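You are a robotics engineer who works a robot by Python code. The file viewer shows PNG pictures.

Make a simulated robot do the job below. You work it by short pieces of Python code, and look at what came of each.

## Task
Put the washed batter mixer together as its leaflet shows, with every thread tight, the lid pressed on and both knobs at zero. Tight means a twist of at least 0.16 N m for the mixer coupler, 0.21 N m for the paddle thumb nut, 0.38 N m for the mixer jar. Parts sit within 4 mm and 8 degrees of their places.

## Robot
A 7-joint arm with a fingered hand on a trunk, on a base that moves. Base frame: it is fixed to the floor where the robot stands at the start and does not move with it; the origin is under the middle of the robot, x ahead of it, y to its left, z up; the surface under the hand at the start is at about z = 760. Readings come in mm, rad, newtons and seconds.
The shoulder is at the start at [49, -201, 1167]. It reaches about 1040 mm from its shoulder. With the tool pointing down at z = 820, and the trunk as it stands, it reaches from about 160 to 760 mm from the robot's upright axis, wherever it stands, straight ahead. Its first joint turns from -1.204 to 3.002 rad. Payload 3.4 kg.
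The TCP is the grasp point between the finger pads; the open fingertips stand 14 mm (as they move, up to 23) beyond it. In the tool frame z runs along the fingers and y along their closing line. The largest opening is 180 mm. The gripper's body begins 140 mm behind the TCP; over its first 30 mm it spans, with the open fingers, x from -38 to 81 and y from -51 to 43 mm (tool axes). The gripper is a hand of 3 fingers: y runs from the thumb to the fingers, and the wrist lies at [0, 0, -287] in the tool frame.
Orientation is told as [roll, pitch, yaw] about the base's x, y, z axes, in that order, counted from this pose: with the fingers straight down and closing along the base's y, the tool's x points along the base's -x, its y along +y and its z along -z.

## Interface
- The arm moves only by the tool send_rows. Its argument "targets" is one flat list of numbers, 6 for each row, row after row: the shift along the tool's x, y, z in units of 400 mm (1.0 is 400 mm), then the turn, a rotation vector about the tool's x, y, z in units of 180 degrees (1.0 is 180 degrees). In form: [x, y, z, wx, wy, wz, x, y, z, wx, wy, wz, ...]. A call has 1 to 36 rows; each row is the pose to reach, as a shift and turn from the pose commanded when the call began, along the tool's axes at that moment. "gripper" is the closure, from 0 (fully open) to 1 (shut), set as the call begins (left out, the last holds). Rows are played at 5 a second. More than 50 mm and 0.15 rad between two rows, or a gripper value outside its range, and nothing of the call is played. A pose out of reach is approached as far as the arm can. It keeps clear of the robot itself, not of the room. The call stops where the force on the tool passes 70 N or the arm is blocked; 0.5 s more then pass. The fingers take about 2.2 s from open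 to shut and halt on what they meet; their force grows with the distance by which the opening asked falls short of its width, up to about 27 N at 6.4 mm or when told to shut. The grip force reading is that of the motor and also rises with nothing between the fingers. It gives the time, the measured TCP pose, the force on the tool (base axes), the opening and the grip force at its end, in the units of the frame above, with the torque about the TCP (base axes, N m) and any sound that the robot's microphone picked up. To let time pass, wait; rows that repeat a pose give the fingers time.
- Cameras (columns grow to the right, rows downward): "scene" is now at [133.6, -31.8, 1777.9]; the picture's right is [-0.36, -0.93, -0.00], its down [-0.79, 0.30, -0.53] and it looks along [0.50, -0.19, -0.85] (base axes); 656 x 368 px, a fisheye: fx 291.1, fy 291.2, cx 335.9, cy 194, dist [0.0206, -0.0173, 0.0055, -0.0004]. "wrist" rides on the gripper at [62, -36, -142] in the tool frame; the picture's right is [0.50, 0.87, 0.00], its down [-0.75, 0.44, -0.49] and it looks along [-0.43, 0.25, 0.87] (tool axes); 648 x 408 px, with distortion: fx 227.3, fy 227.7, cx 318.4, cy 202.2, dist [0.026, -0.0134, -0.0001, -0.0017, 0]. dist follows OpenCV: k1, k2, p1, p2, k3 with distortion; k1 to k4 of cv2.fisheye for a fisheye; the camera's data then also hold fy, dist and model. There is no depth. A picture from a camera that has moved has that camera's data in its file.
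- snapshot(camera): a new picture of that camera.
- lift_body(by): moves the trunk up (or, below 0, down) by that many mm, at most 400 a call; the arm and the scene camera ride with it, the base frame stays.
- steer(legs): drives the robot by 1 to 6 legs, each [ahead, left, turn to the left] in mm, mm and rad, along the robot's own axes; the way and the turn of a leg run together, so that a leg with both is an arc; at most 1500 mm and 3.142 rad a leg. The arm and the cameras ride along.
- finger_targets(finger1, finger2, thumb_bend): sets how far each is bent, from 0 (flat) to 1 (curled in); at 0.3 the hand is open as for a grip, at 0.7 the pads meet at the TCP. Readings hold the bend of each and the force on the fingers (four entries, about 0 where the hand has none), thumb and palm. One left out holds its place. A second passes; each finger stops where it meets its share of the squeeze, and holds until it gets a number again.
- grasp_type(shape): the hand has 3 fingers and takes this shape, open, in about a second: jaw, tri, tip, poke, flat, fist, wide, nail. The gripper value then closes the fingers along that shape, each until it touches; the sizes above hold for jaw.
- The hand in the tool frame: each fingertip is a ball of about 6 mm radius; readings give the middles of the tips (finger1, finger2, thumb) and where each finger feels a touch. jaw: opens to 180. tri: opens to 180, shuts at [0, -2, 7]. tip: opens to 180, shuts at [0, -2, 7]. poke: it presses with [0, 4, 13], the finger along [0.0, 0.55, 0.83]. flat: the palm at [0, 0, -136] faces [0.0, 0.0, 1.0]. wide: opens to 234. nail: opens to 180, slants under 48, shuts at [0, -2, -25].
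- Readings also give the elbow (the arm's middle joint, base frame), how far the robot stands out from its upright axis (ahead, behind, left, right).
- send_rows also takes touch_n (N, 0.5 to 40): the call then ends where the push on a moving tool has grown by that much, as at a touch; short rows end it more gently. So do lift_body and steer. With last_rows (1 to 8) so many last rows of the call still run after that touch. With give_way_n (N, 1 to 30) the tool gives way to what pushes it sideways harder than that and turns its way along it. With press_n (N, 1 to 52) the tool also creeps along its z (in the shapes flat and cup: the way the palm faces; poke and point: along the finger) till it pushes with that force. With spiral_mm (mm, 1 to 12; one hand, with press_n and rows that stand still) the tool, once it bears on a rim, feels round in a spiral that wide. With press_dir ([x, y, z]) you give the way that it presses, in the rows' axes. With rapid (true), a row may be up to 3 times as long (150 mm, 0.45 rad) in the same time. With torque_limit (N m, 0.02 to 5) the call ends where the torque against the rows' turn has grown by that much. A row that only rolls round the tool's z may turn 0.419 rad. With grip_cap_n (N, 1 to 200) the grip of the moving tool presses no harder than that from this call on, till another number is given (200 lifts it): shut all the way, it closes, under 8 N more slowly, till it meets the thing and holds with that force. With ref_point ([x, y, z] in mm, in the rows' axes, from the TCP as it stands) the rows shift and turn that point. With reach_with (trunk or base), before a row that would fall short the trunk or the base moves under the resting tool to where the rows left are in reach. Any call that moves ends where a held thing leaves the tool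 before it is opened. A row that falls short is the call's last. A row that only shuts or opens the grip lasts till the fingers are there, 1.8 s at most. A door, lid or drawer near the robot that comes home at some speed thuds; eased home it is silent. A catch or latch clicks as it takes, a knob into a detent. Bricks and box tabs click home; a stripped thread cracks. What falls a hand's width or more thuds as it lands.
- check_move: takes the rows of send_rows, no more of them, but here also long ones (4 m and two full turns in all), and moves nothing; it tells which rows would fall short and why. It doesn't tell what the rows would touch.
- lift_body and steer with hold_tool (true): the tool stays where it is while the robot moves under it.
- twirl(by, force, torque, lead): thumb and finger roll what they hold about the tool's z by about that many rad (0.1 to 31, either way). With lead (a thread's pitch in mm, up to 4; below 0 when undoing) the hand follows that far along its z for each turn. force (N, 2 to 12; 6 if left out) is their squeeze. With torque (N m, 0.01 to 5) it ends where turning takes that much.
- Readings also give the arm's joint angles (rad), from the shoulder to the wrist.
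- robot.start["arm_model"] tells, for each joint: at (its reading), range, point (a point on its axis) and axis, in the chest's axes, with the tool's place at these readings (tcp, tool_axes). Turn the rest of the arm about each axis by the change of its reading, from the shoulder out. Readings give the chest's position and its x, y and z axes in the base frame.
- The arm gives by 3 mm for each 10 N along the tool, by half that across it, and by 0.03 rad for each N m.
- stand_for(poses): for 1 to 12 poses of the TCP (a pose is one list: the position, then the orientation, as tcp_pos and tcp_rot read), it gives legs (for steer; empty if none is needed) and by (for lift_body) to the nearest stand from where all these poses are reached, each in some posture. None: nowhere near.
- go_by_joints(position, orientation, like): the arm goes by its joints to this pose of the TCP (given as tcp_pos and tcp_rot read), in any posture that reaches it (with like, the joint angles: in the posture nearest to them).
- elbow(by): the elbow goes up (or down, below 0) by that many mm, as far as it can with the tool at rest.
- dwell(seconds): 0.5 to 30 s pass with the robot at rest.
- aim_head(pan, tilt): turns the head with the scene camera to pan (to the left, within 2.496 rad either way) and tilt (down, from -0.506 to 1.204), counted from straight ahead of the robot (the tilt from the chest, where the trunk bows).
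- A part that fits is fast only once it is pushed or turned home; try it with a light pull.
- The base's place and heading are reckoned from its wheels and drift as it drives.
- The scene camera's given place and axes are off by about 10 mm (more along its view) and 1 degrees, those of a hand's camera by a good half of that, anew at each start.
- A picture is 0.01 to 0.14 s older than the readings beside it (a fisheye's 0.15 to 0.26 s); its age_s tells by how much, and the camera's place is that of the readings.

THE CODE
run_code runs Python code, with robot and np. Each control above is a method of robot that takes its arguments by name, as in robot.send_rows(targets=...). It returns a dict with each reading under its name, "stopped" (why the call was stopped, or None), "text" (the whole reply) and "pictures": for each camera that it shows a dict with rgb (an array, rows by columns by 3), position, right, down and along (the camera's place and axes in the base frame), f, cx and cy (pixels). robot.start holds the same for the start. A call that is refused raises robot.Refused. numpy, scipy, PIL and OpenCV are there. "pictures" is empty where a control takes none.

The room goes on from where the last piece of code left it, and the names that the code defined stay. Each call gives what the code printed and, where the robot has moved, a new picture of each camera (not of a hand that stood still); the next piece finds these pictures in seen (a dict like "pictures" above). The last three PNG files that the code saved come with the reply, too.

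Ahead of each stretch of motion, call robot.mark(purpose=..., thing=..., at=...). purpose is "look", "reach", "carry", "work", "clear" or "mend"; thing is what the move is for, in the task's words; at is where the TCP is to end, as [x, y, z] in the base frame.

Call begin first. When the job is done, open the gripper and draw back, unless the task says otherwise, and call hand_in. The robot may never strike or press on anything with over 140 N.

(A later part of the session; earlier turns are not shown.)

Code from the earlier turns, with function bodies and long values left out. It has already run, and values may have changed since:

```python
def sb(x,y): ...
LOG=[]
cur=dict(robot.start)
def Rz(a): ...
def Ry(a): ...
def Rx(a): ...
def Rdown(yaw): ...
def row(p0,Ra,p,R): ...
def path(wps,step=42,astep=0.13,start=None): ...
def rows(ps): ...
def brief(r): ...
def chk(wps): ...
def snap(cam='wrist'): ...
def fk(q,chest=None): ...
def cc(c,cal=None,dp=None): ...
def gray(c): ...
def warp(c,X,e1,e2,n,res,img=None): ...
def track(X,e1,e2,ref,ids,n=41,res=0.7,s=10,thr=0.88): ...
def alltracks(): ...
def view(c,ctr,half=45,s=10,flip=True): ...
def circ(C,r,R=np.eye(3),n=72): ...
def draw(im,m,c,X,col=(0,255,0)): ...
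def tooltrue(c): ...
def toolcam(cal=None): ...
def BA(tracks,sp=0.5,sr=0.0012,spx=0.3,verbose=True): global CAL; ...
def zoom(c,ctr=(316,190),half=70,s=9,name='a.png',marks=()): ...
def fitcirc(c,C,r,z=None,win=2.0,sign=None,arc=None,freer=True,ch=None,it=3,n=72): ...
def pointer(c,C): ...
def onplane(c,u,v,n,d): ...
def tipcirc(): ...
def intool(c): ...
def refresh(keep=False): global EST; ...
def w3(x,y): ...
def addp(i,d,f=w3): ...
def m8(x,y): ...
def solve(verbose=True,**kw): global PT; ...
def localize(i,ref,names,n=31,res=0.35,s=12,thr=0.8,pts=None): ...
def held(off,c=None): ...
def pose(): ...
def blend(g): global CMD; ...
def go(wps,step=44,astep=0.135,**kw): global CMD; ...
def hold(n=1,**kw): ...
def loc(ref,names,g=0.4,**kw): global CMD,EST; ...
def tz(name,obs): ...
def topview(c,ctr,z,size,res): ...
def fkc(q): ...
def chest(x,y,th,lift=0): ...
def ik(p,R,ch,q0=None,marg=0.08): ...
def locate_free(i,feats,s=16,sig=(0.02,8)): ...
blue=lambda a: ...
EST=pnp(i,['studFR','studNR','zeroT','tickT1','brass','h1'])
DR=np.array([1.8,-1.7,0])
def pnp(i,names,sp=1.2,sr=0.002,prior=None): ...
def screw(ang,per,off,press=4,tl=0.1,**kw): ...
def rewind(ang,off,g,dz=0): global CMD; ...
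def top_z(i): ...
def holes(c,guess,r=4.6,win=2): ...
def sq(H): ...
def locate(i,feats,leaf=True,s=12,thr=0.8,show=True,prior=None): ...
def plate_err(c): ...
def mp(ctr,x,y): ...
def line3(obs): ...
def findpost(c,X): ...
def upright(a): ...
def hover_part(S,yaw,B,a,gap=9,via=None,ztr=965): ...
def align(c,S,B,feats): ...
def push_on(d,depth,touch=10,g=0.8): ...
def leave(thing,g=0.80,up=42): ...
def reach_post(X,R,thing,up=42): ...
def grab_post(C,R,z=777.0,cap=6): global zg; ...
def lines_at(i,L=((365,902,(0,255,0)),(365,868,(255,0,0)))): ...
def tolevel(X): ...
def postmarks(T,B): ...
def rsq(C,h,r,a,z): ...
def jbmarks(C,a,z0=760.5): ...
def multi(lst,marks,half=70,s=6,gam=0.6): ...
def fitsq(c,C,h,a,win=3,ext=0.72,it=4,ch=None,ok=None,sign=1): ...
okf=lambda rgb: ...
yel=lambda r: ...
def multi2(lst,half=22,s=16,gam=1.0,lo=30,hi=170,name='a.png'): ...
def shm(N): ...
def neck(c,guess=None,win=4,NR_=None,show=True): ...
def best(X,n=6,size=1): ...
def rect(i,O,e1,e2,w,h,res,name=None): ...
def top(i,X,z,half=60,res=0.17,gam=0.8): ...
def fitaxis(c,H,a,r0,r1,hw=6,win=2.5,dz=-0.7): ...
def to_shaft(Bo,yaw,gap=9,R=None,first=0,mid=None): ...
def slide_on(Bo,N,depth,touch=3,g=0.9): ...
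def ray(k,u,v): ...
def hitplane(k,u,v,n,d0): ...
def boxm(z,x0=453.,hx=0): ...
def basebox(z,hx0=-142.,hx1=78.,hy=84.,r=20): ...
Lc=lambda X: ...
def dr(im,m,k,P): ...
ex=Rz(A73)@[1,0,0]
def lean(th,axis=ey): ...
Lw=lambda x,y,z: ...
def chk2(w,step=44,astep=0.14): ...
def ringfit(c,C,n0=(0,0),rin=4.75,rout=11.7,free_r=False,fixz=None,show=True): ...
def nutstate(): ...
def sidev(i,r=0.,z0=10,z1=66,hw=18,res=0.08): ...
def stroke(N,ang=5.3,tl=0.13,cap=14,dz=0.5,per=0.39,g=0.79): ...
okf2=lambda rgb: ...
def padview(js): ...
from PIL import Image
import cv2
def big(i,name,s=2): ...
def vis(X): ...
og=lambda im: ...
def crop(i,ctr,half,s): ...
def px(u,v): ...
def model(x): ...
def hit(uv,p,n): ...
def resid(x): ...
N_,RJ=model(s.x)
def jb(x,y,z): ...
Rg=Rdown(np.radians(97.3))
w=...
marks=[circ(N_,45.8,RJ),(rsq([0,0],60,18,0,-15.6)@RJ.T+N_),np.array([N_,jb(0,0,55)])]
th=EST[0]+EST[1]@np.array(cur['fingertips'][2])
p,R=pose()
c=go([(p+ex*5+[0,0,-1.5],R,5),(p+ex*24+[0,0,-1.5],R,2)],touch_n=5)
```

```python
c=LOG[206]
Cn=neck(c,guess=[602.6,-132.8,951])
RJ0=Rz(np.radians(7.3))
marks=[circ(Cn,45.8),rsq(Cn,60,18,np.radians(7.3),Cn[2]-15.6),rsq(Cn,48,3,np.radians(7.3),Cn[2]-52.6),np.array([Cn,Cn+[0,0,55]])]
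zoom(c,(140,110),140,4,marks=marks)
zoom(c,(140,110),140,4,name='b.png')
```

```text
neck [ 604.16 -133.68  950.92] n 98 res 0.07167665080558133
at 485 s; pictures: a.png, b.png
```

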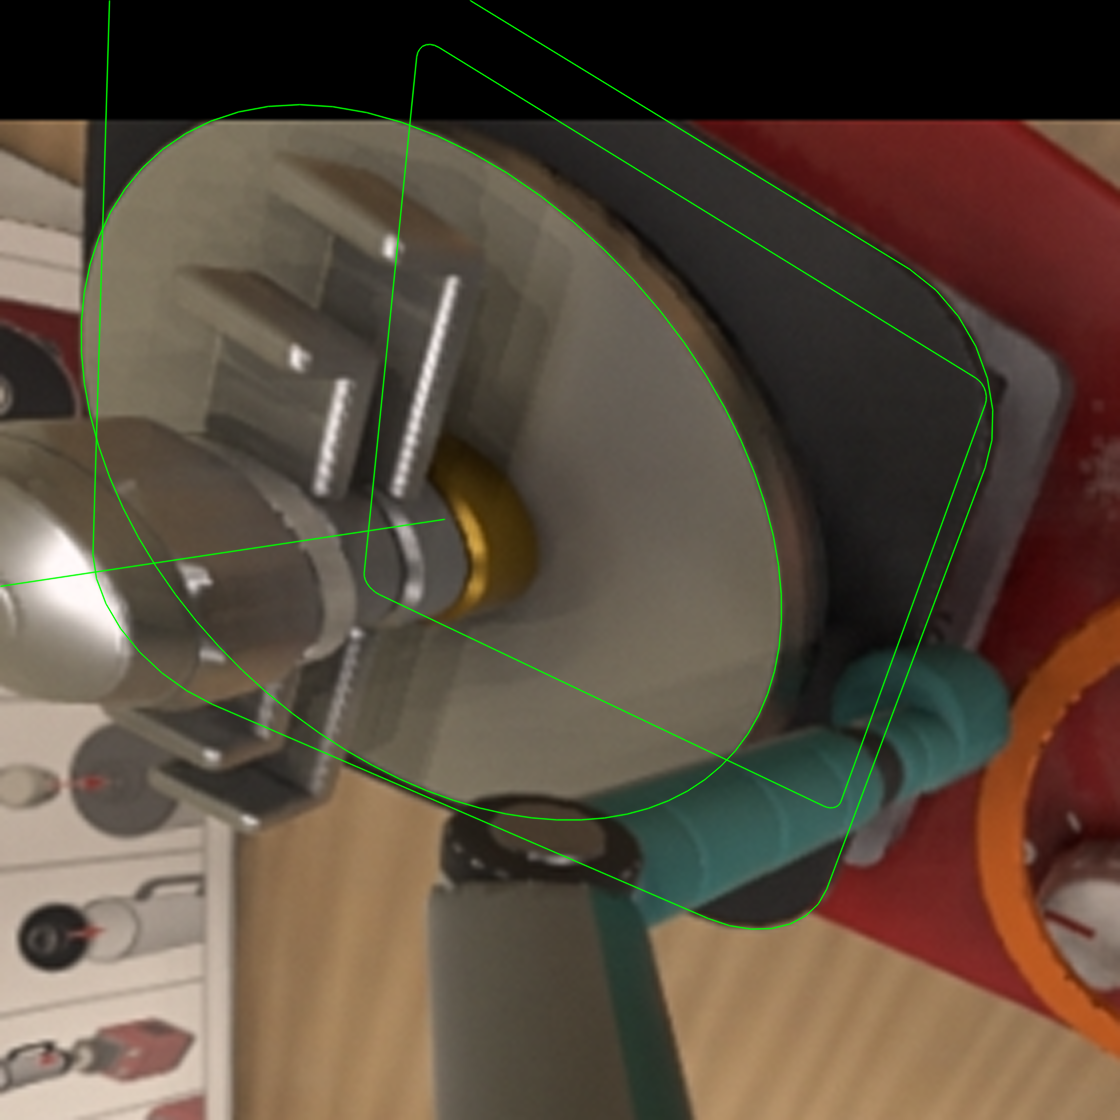

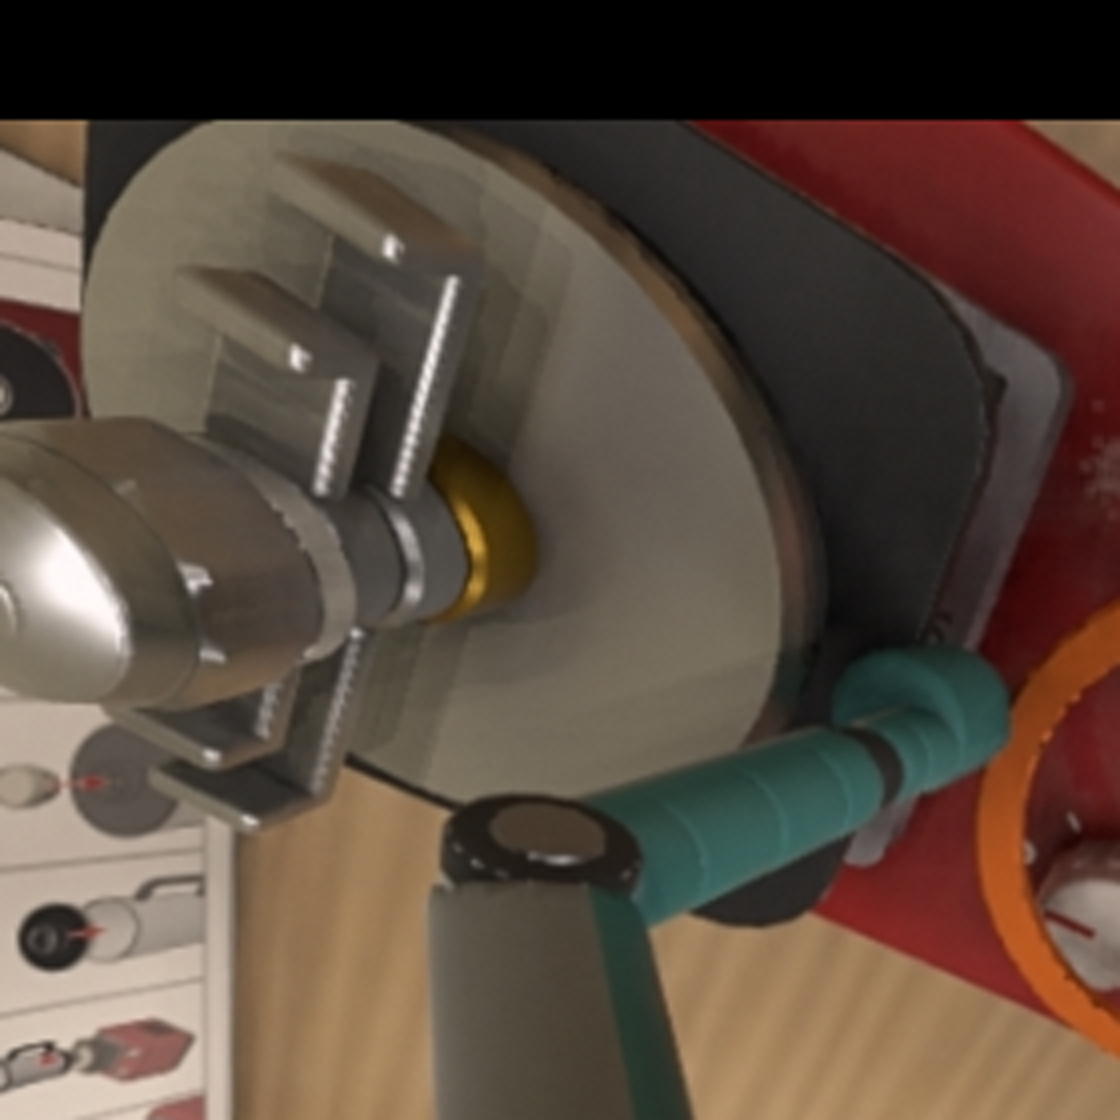

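```python
robot.mark(purpose='carry',thing='gasket',at=[604,-134,951])
p,R=pose()
Rg=Rdown(np.radians(97.3))
Cn=np.array([604.0,-133.8,950.9])
w=[(p-ex*12,R,7),(p-ex*16+[0,0,25],R),(Lw(-140,0,1000),Rg),(Lw(-115,0,1040),Rg),(Lw(-60,0,1046),Rg),(Cn+[-8,-1,90],Rg),(Cn+[0,0,76],Rg),(Cn+[0,0,52],Rg,15)]
c=go(w)
print(cur['touch'])
Cn=neck(c,guess=Cn)
ct=intool(c)
Co=fitcirc(ct,[0,0,-4.5],56,win=2.5,sign=-1,ch=og);Ci=fitcirc(ct,[0,0,-4.5],46.6,win=2.5,sign=1,ch=og);print(Co,Ci)
```

```text
stopped: None | t=487.6 tcp_pos=[604.8, -134.8, 1002.9] tcp_rot=[0.0, 0.001, 1.698] force=[-0.1, -0.7, -0.8] wrist_torque=[-0.03, 0.01, 0.0] finger_gap=106.2 finger_force=9.3 finger forces=[8.5, 8.5, 0.1, 0.0, 10.1, 0.0] joint angles=[0.784, 0.976, -0.883, 1.957, -1.96, 1.717, 0.955]
   > touch: [[48.6, 27.4, 7.0], [-49.1, 28.2, 7.6], [0.7, -57.3, 6.8]]
   > joints allow a turn about the tool's z of: [2.094, -4.014]
pic 207 tool [ 605.76 -134.23 1002.31] [0.0016, 0.0008, 1.6989]
   err [ 1.76 -0.43 -0.59]
[[48.6, 27.4, 7.0], [-49.1, 28.2, 7.6], [0.7, -57.3, 6.8]]
neck [ 604.57 -135.16  950.78] n 113 res 0.13828857671742736
(array([-0.76, -0.31, -4.5 ]), np.float64(56.494632132565954), np.float64(0.11306850205037153)) (array([-1.39, -0.48, -4.5 ]), np.float64(46.884543012069486), np.float64(0.14466081455195673))
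at 488 s; pictures: scene, wrist
```

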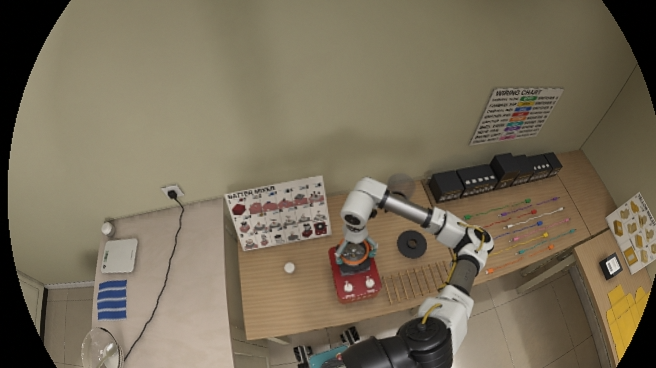

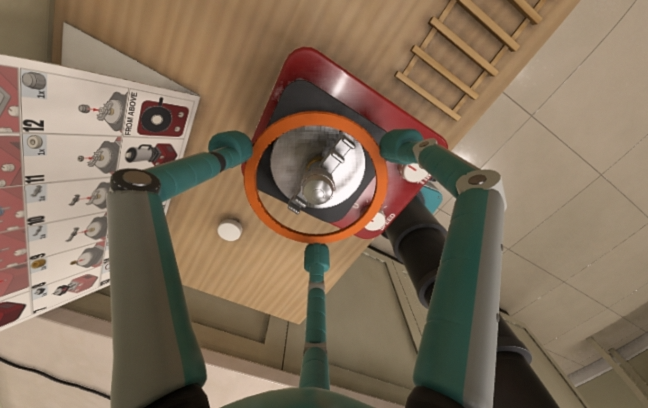

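```python
offG=np.array([-0.6,-0.25,-4.5])
d=Cn-held(offG); print(d)
p,R=pose()
tg=p+[d[0],d[1],0]; tg[2]=p[2]+(963.5-EST[0][2])
c=go([(tg,R,8)],touch_n=2.5)
Cn=neck(c,guess=Cn); print('gasket-neck',held(offG)-Cn)
zoom(c,(316,178),85,7)
```

```text
[ -1.52  -0.37 -47.03]
stopped: None | t=489.7 tcp_pos=[602.9, -136.1, 963.0] tcp_rot=[0.0, 0.001, 1.698] force=[1.0, 0.4, 0.2] wrist_torque=[-0.01, -0.02, -0.03] finger_gap=106.2 finger_force=8.8 finger forces=[8.4, 8.5, 0.0, 0.0, 10.1, 0.0] joint angles=[0.728, 0.972, -0.911, 1.93, -2.014, 1.646, 0.937]
   > touch: [[49.3, 27.9, 6.5], [-49.1, 28.0, 7.2], [0.3, -57.4, 6.7]]
   > joints allow a turn about the tool's z of: [2.269, -4.014]
pic 208 tool [ 601.64 -134.86  963.37] [-0.0002, 0.002, 1.6989]
   err [-1.46 -0.54 -0.52]
neck [ 603.11 -134.47  950.39] n 113 res 0.08977622933437775
gasket-neck [-1.15 -0.96  8.48]
at 490 s; pictures: scene, wrist, a.png
```

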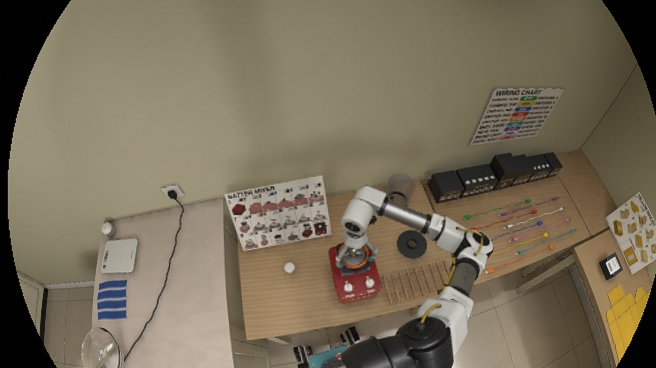

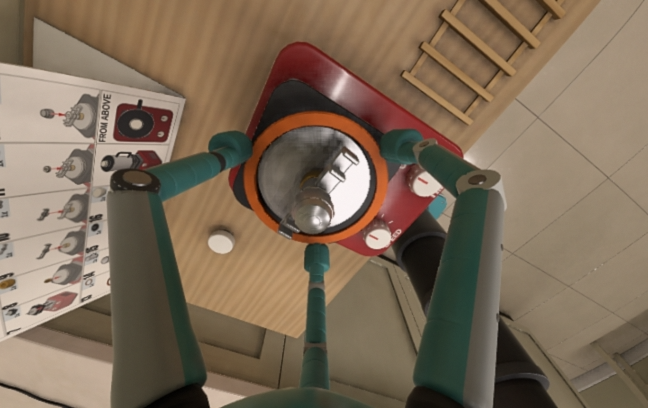

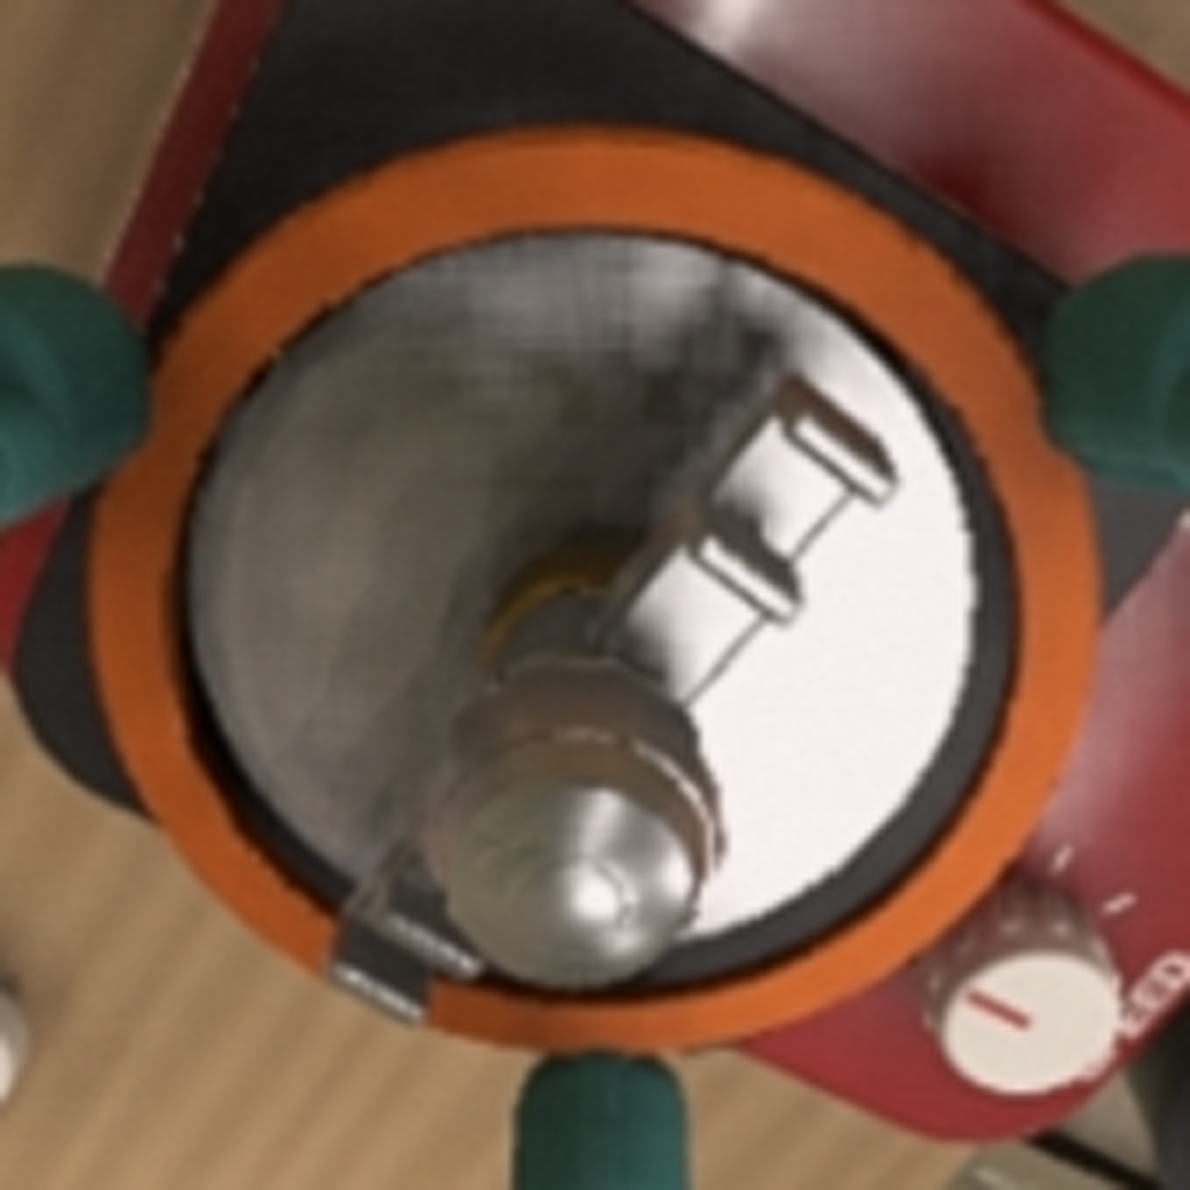

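```python
d=Cn-held(offG)
p,R=pose()
t1=p+[d[0],d[1],-1.0]
t2=t1.copy(); t2[2]=p[2]+(950.8-EST[0][2])
c=go([(t1,R),(t2,R,2.2)],touch_n=3)
print(cur['touch'])
Cn=neck(c,guess=Cn); print('gasket-neck',held(offG)-Cn)
zoom(c,(316,178),85,7)
```

```text
stopped: None | t=491.5 tcp_pos=[603.4, -133.8, 951.0] tcp_rot=[0.0, 0.001, 1.698] force=[-0.1, -0.5, 0.3] wrist_torque=[-0.02, 0.0, 0.01] finger_gap=106.2 finger_force=8.8 finger forces=[8.5, 8.5, 0.0, 0.1, 10.1, 0.1] joint angles=[0.716, 0.962, -0.92, 1.911, -2.032, 1.627, 0.93]
   > touch: [[49.2, 28.7, 7.1], [-49.3, 27.7, 6.9], [0.8, -56.5, 6.9]]
   > joints allow a turn about the tool's z of: [2.269, -4.014]
pic 209 tool [ 603.98 -133.21  951.59] [-0.001, 0.0013, 1.6981]
   err [0.25 0.34 0.45]
[[49.2, 28.7, 7.1], [-49.3, 27.7, 6.9], [0.8, -56.5, 6.9]]
neck [ 603.26 -134.4   950.59] n 89 res 0.06356877189910035
gasket-neck [ 1.06  0.62 -3.5 ]
at 491 s; pictures: scene, wrist, a.png
```

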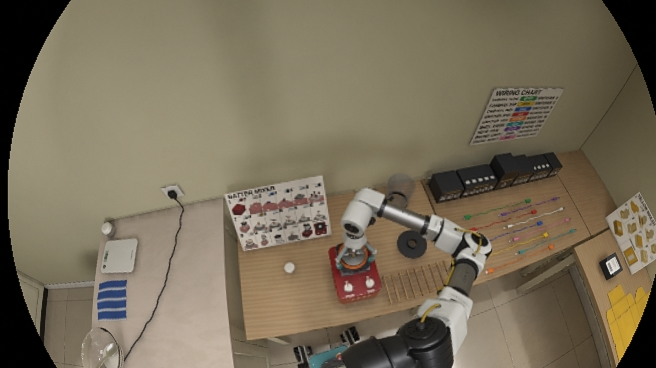

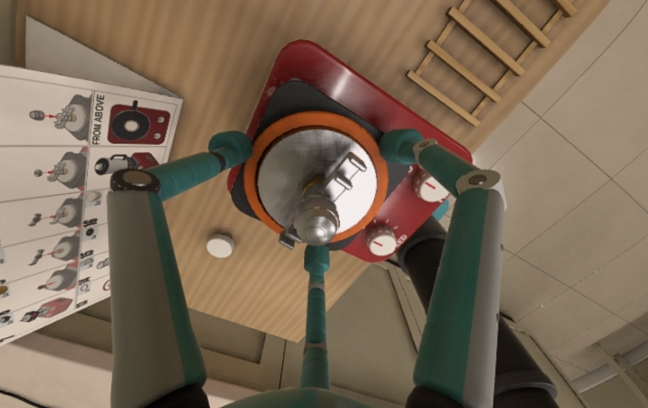

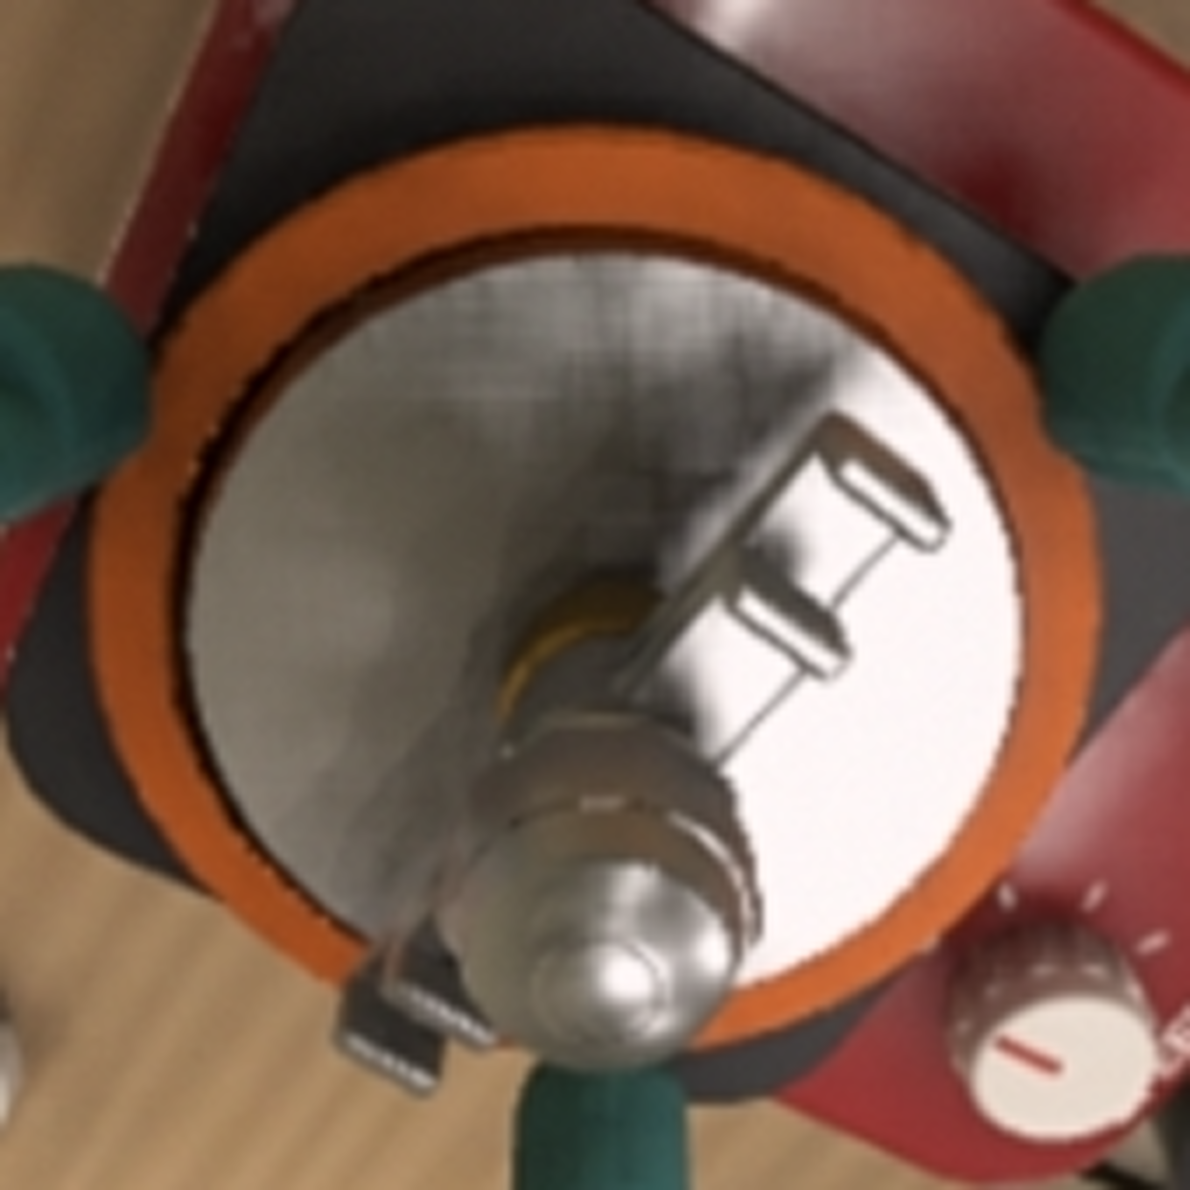

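```python
robot.mark(purpose='clear',thing='gasket',at=[603,-134,1040])
p,R=pose()
c=go([(p+[-0.5,-0.3,-0.5],R),(p+[-0.5,-0.3,-0.5],R)],gripper=0.27)
Cn=neck(c,guess=Cn)
for z in (940,): print(fitcirc(c,[Cn[0],Cn[1],z],56.5,win=3,sign=-1,ch=og))
zoom(c,(316,178),85,7)
```

```text
stopped: None | t=493.0 tcp_pos=[602.0, -132.8, 951.8] tcp_rot=[0.0, 0.001, 1.698] force=[0.0, 0.5, -0.5] wrist_torque=[-0.02, -0.02, 0.0] finger_gap=129.0 finger_force=0.0 finger forces=[0.0, 0.1, 0.0, 0.0, 0.1, 0.1] joint angles=[0.716, 0.962, -0.922, 1.911, -2.033, 1.627, 0.932]
   > joints allow a turn about the tool's z of: [2.269, -4.014]
pic 210 tool [ 603.63 -132.11  951.53] [0.0013, 0.0002, 1.6984]
   err [0.31 1.62 0.74]
neck [ 603.4  -133.63  950.71] n 70 res 0.07276662108182416
(array([ 603.72, -132.26,  940.  ]), np.float64(57.64328608476448), np.float64(0.1641998444851719))
at 493 s; pictures: scene, wrist, a.png
```

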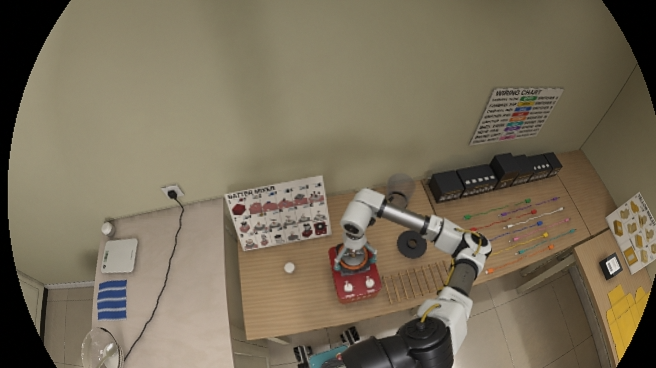

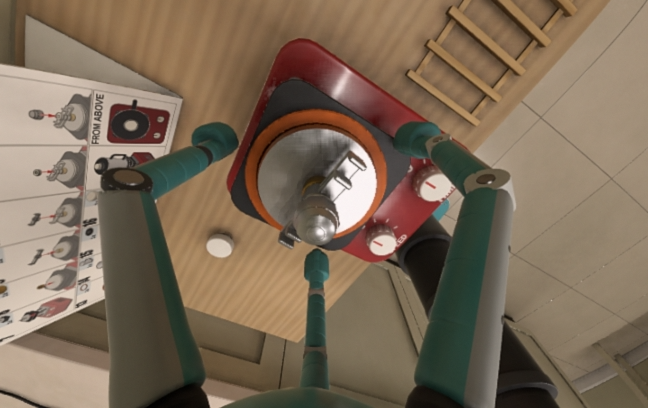

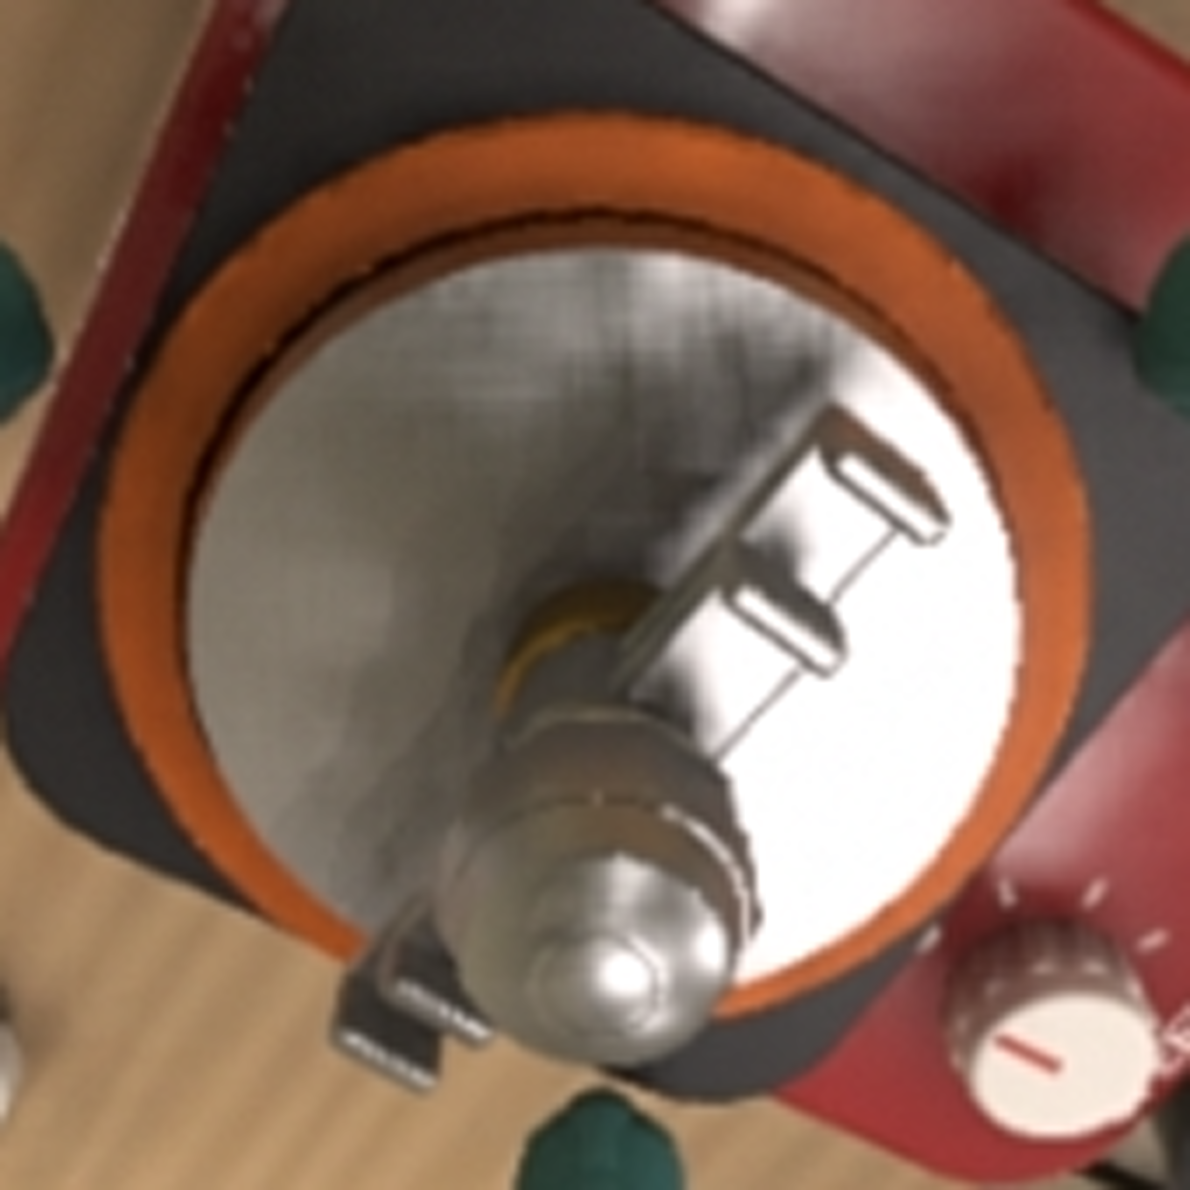

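```python
J0=np.array([918,-392,850.])
v=vis(J0);print(v)
print([i for i,c in enumerate(LOG) if c['cam']=='scene'])
s=snap('scene')
ims=[]
for i,d,u,vv in v:
    im=cv2.resize(LOG[i]['rgb'],(324,204)).copy(); cv2.circle(im,(u//2,vv//2),4,(0,255,0),1)
    cv2.putText(im,str(i),(2,14),cv2.FONT_HERSHEY_SIMPLEX,0.5,(255,255,0),1); ims.append(im)
while len(ims)%5: ims.append(ims[0]*0)
Image.fromarray(np.vstack([np.hstack(ims[k*5:(k+1)*5]) for k in range(len(ims)//5)])).save('a.png')
Image.fromarray(crop(len(LOG)-1,(398,200),40,12)).save('b.png')
```

```text
[(0, 800, 32, 221), (8, 669, 64, 295), (9, 667, 58, 296), (10, 667, 59, 296), (36, 531, 261, 352), (37, 523, 259, 362), (39, 491, 61, 286), (40, 489, 59, 286), (41, 521, 301, 367), (42, 522, 302, 367), (44, 494, 80, 302), (45, 494, 79, 302), (46, 523, 322, 370), (47, 522, 323, 371), (54, 516, 51, 356), (57, 514, 59, 363), (58, 485, 43, 230), (59, 475, 26, 233), (62, 490, 48, 221), (88, 387, 63, 33), (89, 385, 51, 26), (91, 240, 256, 79), (95, 516, 62, 219), (96, 495, 37, 233), (97, 495, 37, 233), (99, 497, 37, 234), (100, 531, 46, 167), (162, 536, 378, 378), (165, 586, 315, 316), (169, 568, 279, 314), (170, 563, 277, 319), (171, 533, 111, 246), (172, 533, 111, 246), (173, 563, 286, 322), (174, 562, 287, 322), (175, 531, 107, 246), (176, 531, 105, 245), (177, 561, 287, 322), (178, 560, 287, 323), (179, 532, 110, 249), (180, 531, 108, 250), (181, 561, 289, 323), (182, 562, 289, 323), (183, 533, 110, 251), (184, 531, 110, 251), (185, 562, 298, 325), (186, 561, 299, 324), (188, 453, 403, 370), (197, 423, 590, 268)]
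[1, 3, 92, 98, 115, 196, 204]
pic 211 scene
at 493 s; pictures: b.png
```

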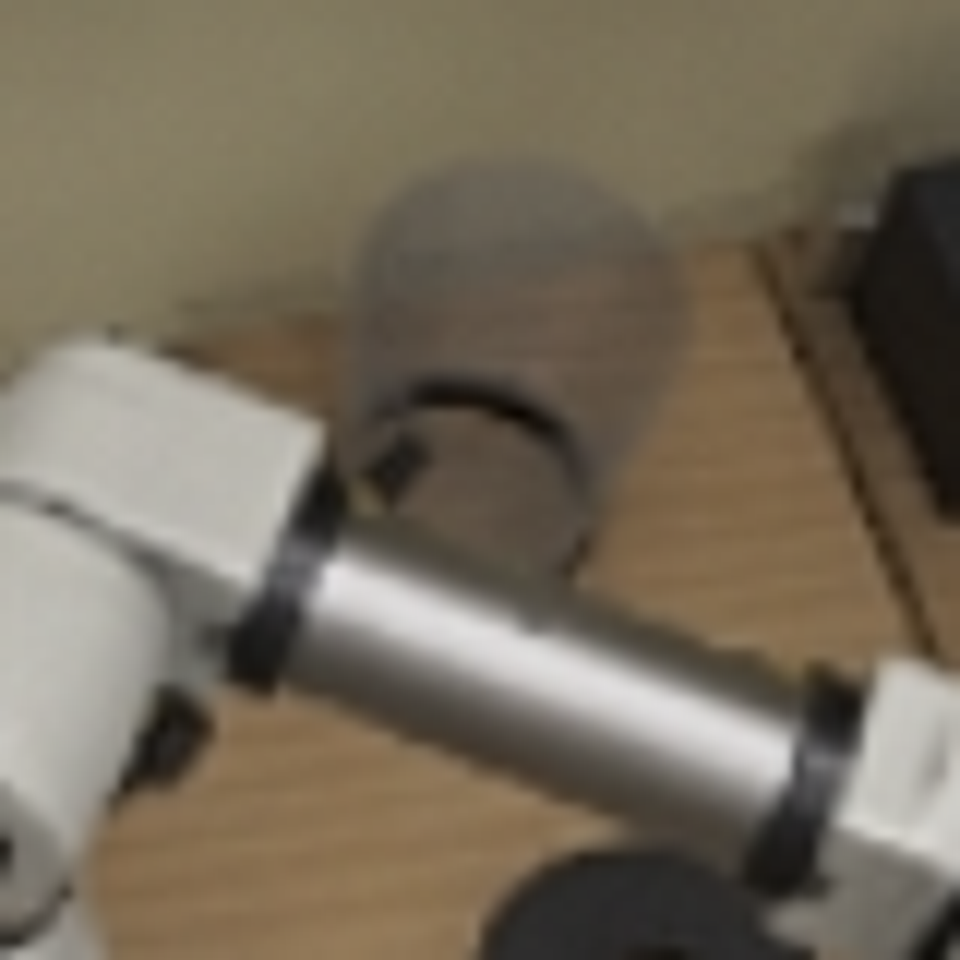

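```python
def jarview(i,C,hw=140,z0=740,z1=1010,res=0.6):
    c=LOG[i];k=cc(c);v=k['position']-C;v[2]=0;v/=np.linalg.norm(v);t=np.array([-v[1],v[0],0])
    O=np.array([C[0],C[1],z1])-hw*t
    im=rect(i,O,t,np.array([0,0,-1.]),2*hw,z1-z0,res)
    im=np.ascontiguousarray(np.clip(im*1.5,0,255).astype(np.uint8))
    for zz in range(760,z1,20):
        y=int((z1-zz)/res);cv2.line(im,(0,y),(12,y),(0,255,0),1);cv2.putText(im,str(zz),(14,y+4),0,0.35,(0,255,0),1)
    cv2.putText(im,'%d az%.0f el z%.0f'%(i,np.degrees(np.arctan2(v[1],v[0])),k['position'][2]),(60,15),0,0.5,(255,255,0),1)
    cv2.line(im,(int(hw/res),0),(int(hw/res),20),(0,255,0),1)
    return im
ims=[jarview(i,J0) for i in [39,62,100,171,165,196]]
Image.fromarray(np.vstack([np.hstack(ims[:3]),np.hstack(ims[3:])])).save('a.png')
big(171,'b.png');big(165,'c.png')
```

```text
at 493 s; pictures: a.png, b.png, c.png
```

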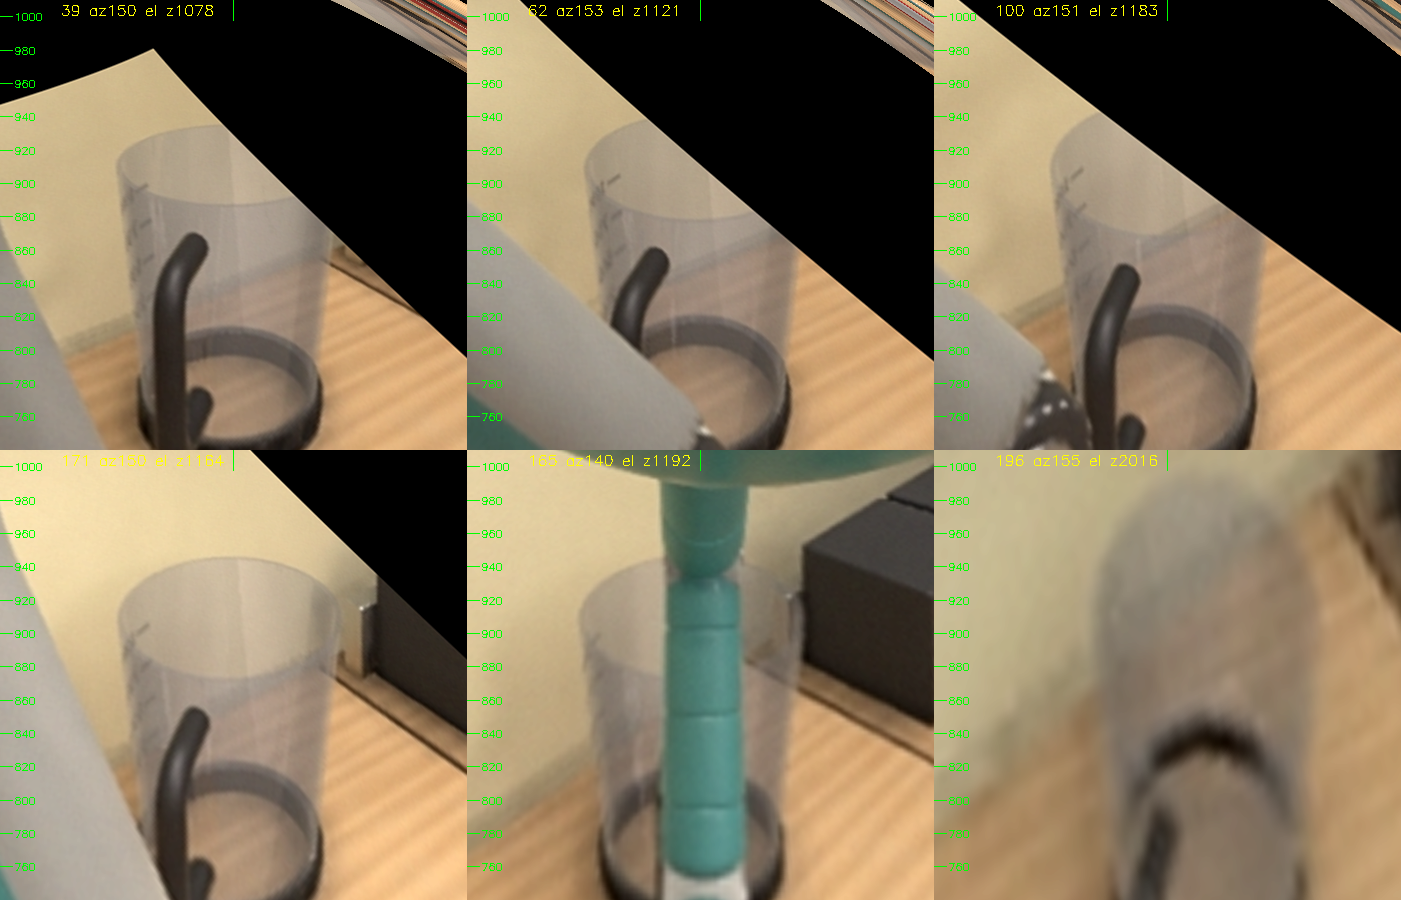

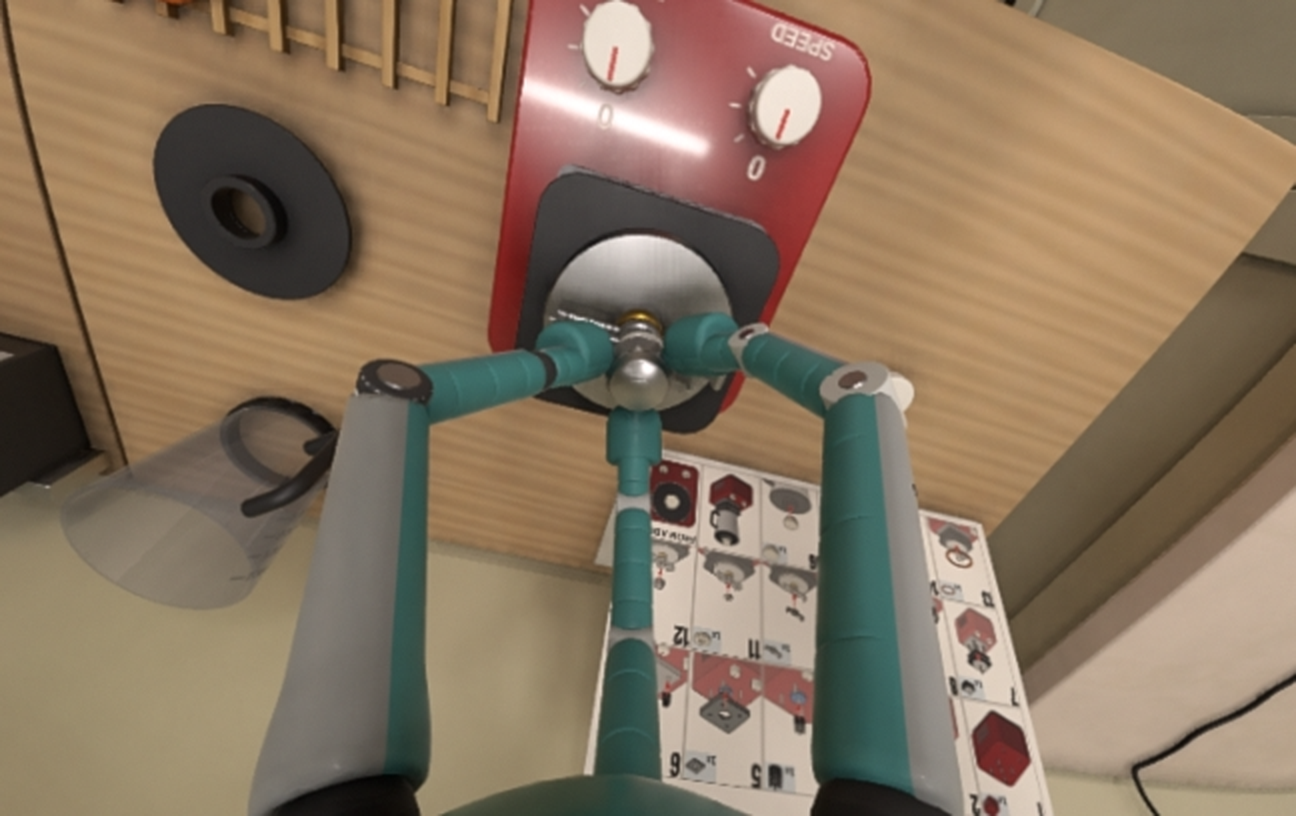

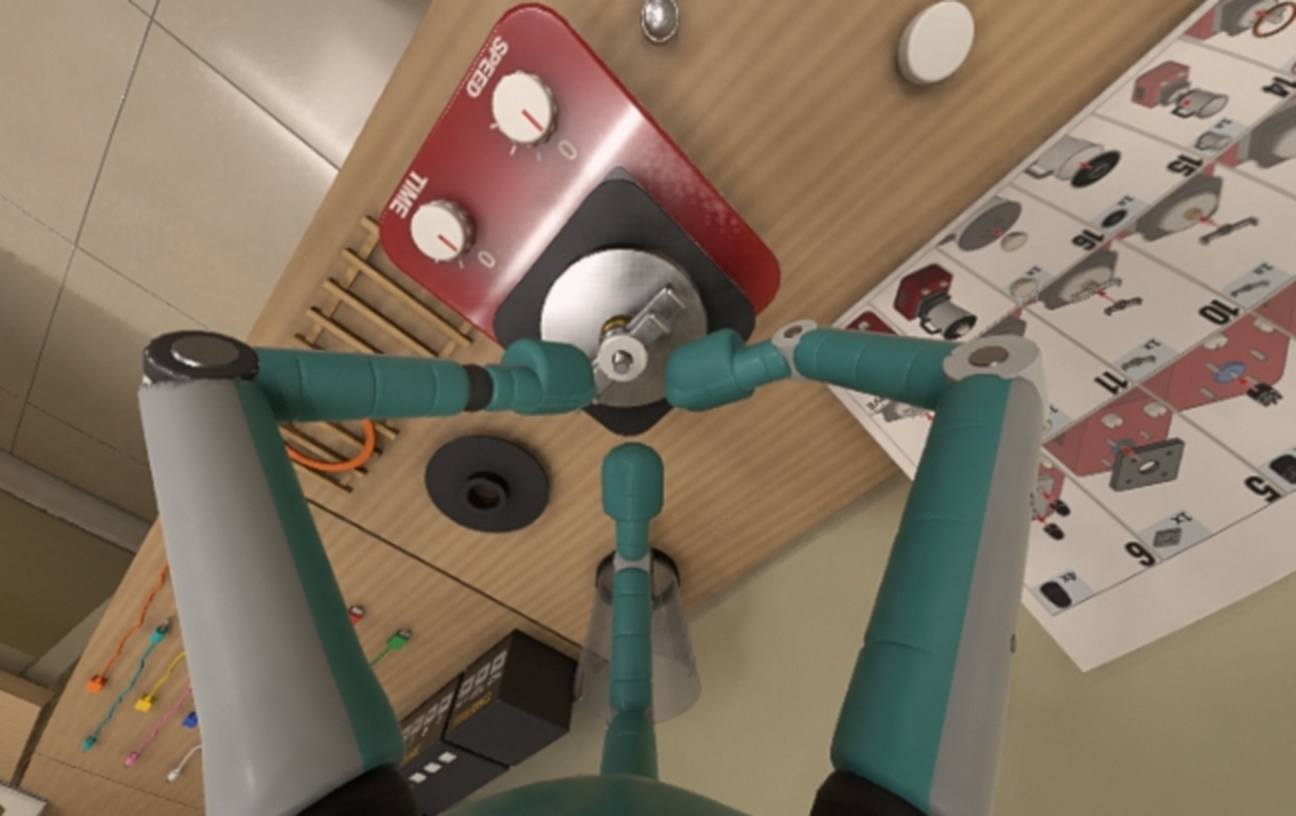

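```python
ims=[]
for i,half in [(171,170),(100,170),(196,170),(165,170)]:
    r=top(i,J0,761,half=half,res=0.55).copy();n=r.shape[0]
    cv2.circle(r,(n//2,n//2),int(55/0.55),(255,0,0),1)
    cv2.putText(r,str(i),(5,20),0,0.7,(255,255,255),2);ims.append(r)
Image.fromarray(np.vstack([np.hstack(ims[:2]),np.hstack(ims[2:])])).save('a.png')
ims=[]
for i,half in [(171,110),(39,110),(196,110),(165,110)]:
    r=top(i,J0,913,half=half,res=0.4).copy();n=r.shape[0]
    cv2.circle(r,(n//2,n//2),int(66/0.4),(255,0,0),1)
    cv2.putText(r,str(i),(5,20),0,0.7,(255,255,255),2);ims.append(r)
Image.fromarray(np.vstack([np.hstack(ims[:2]),np.hstack(ims[2:])])).save('b.png')
```

```text
at 493 s; pictures: a.png, b.png
```

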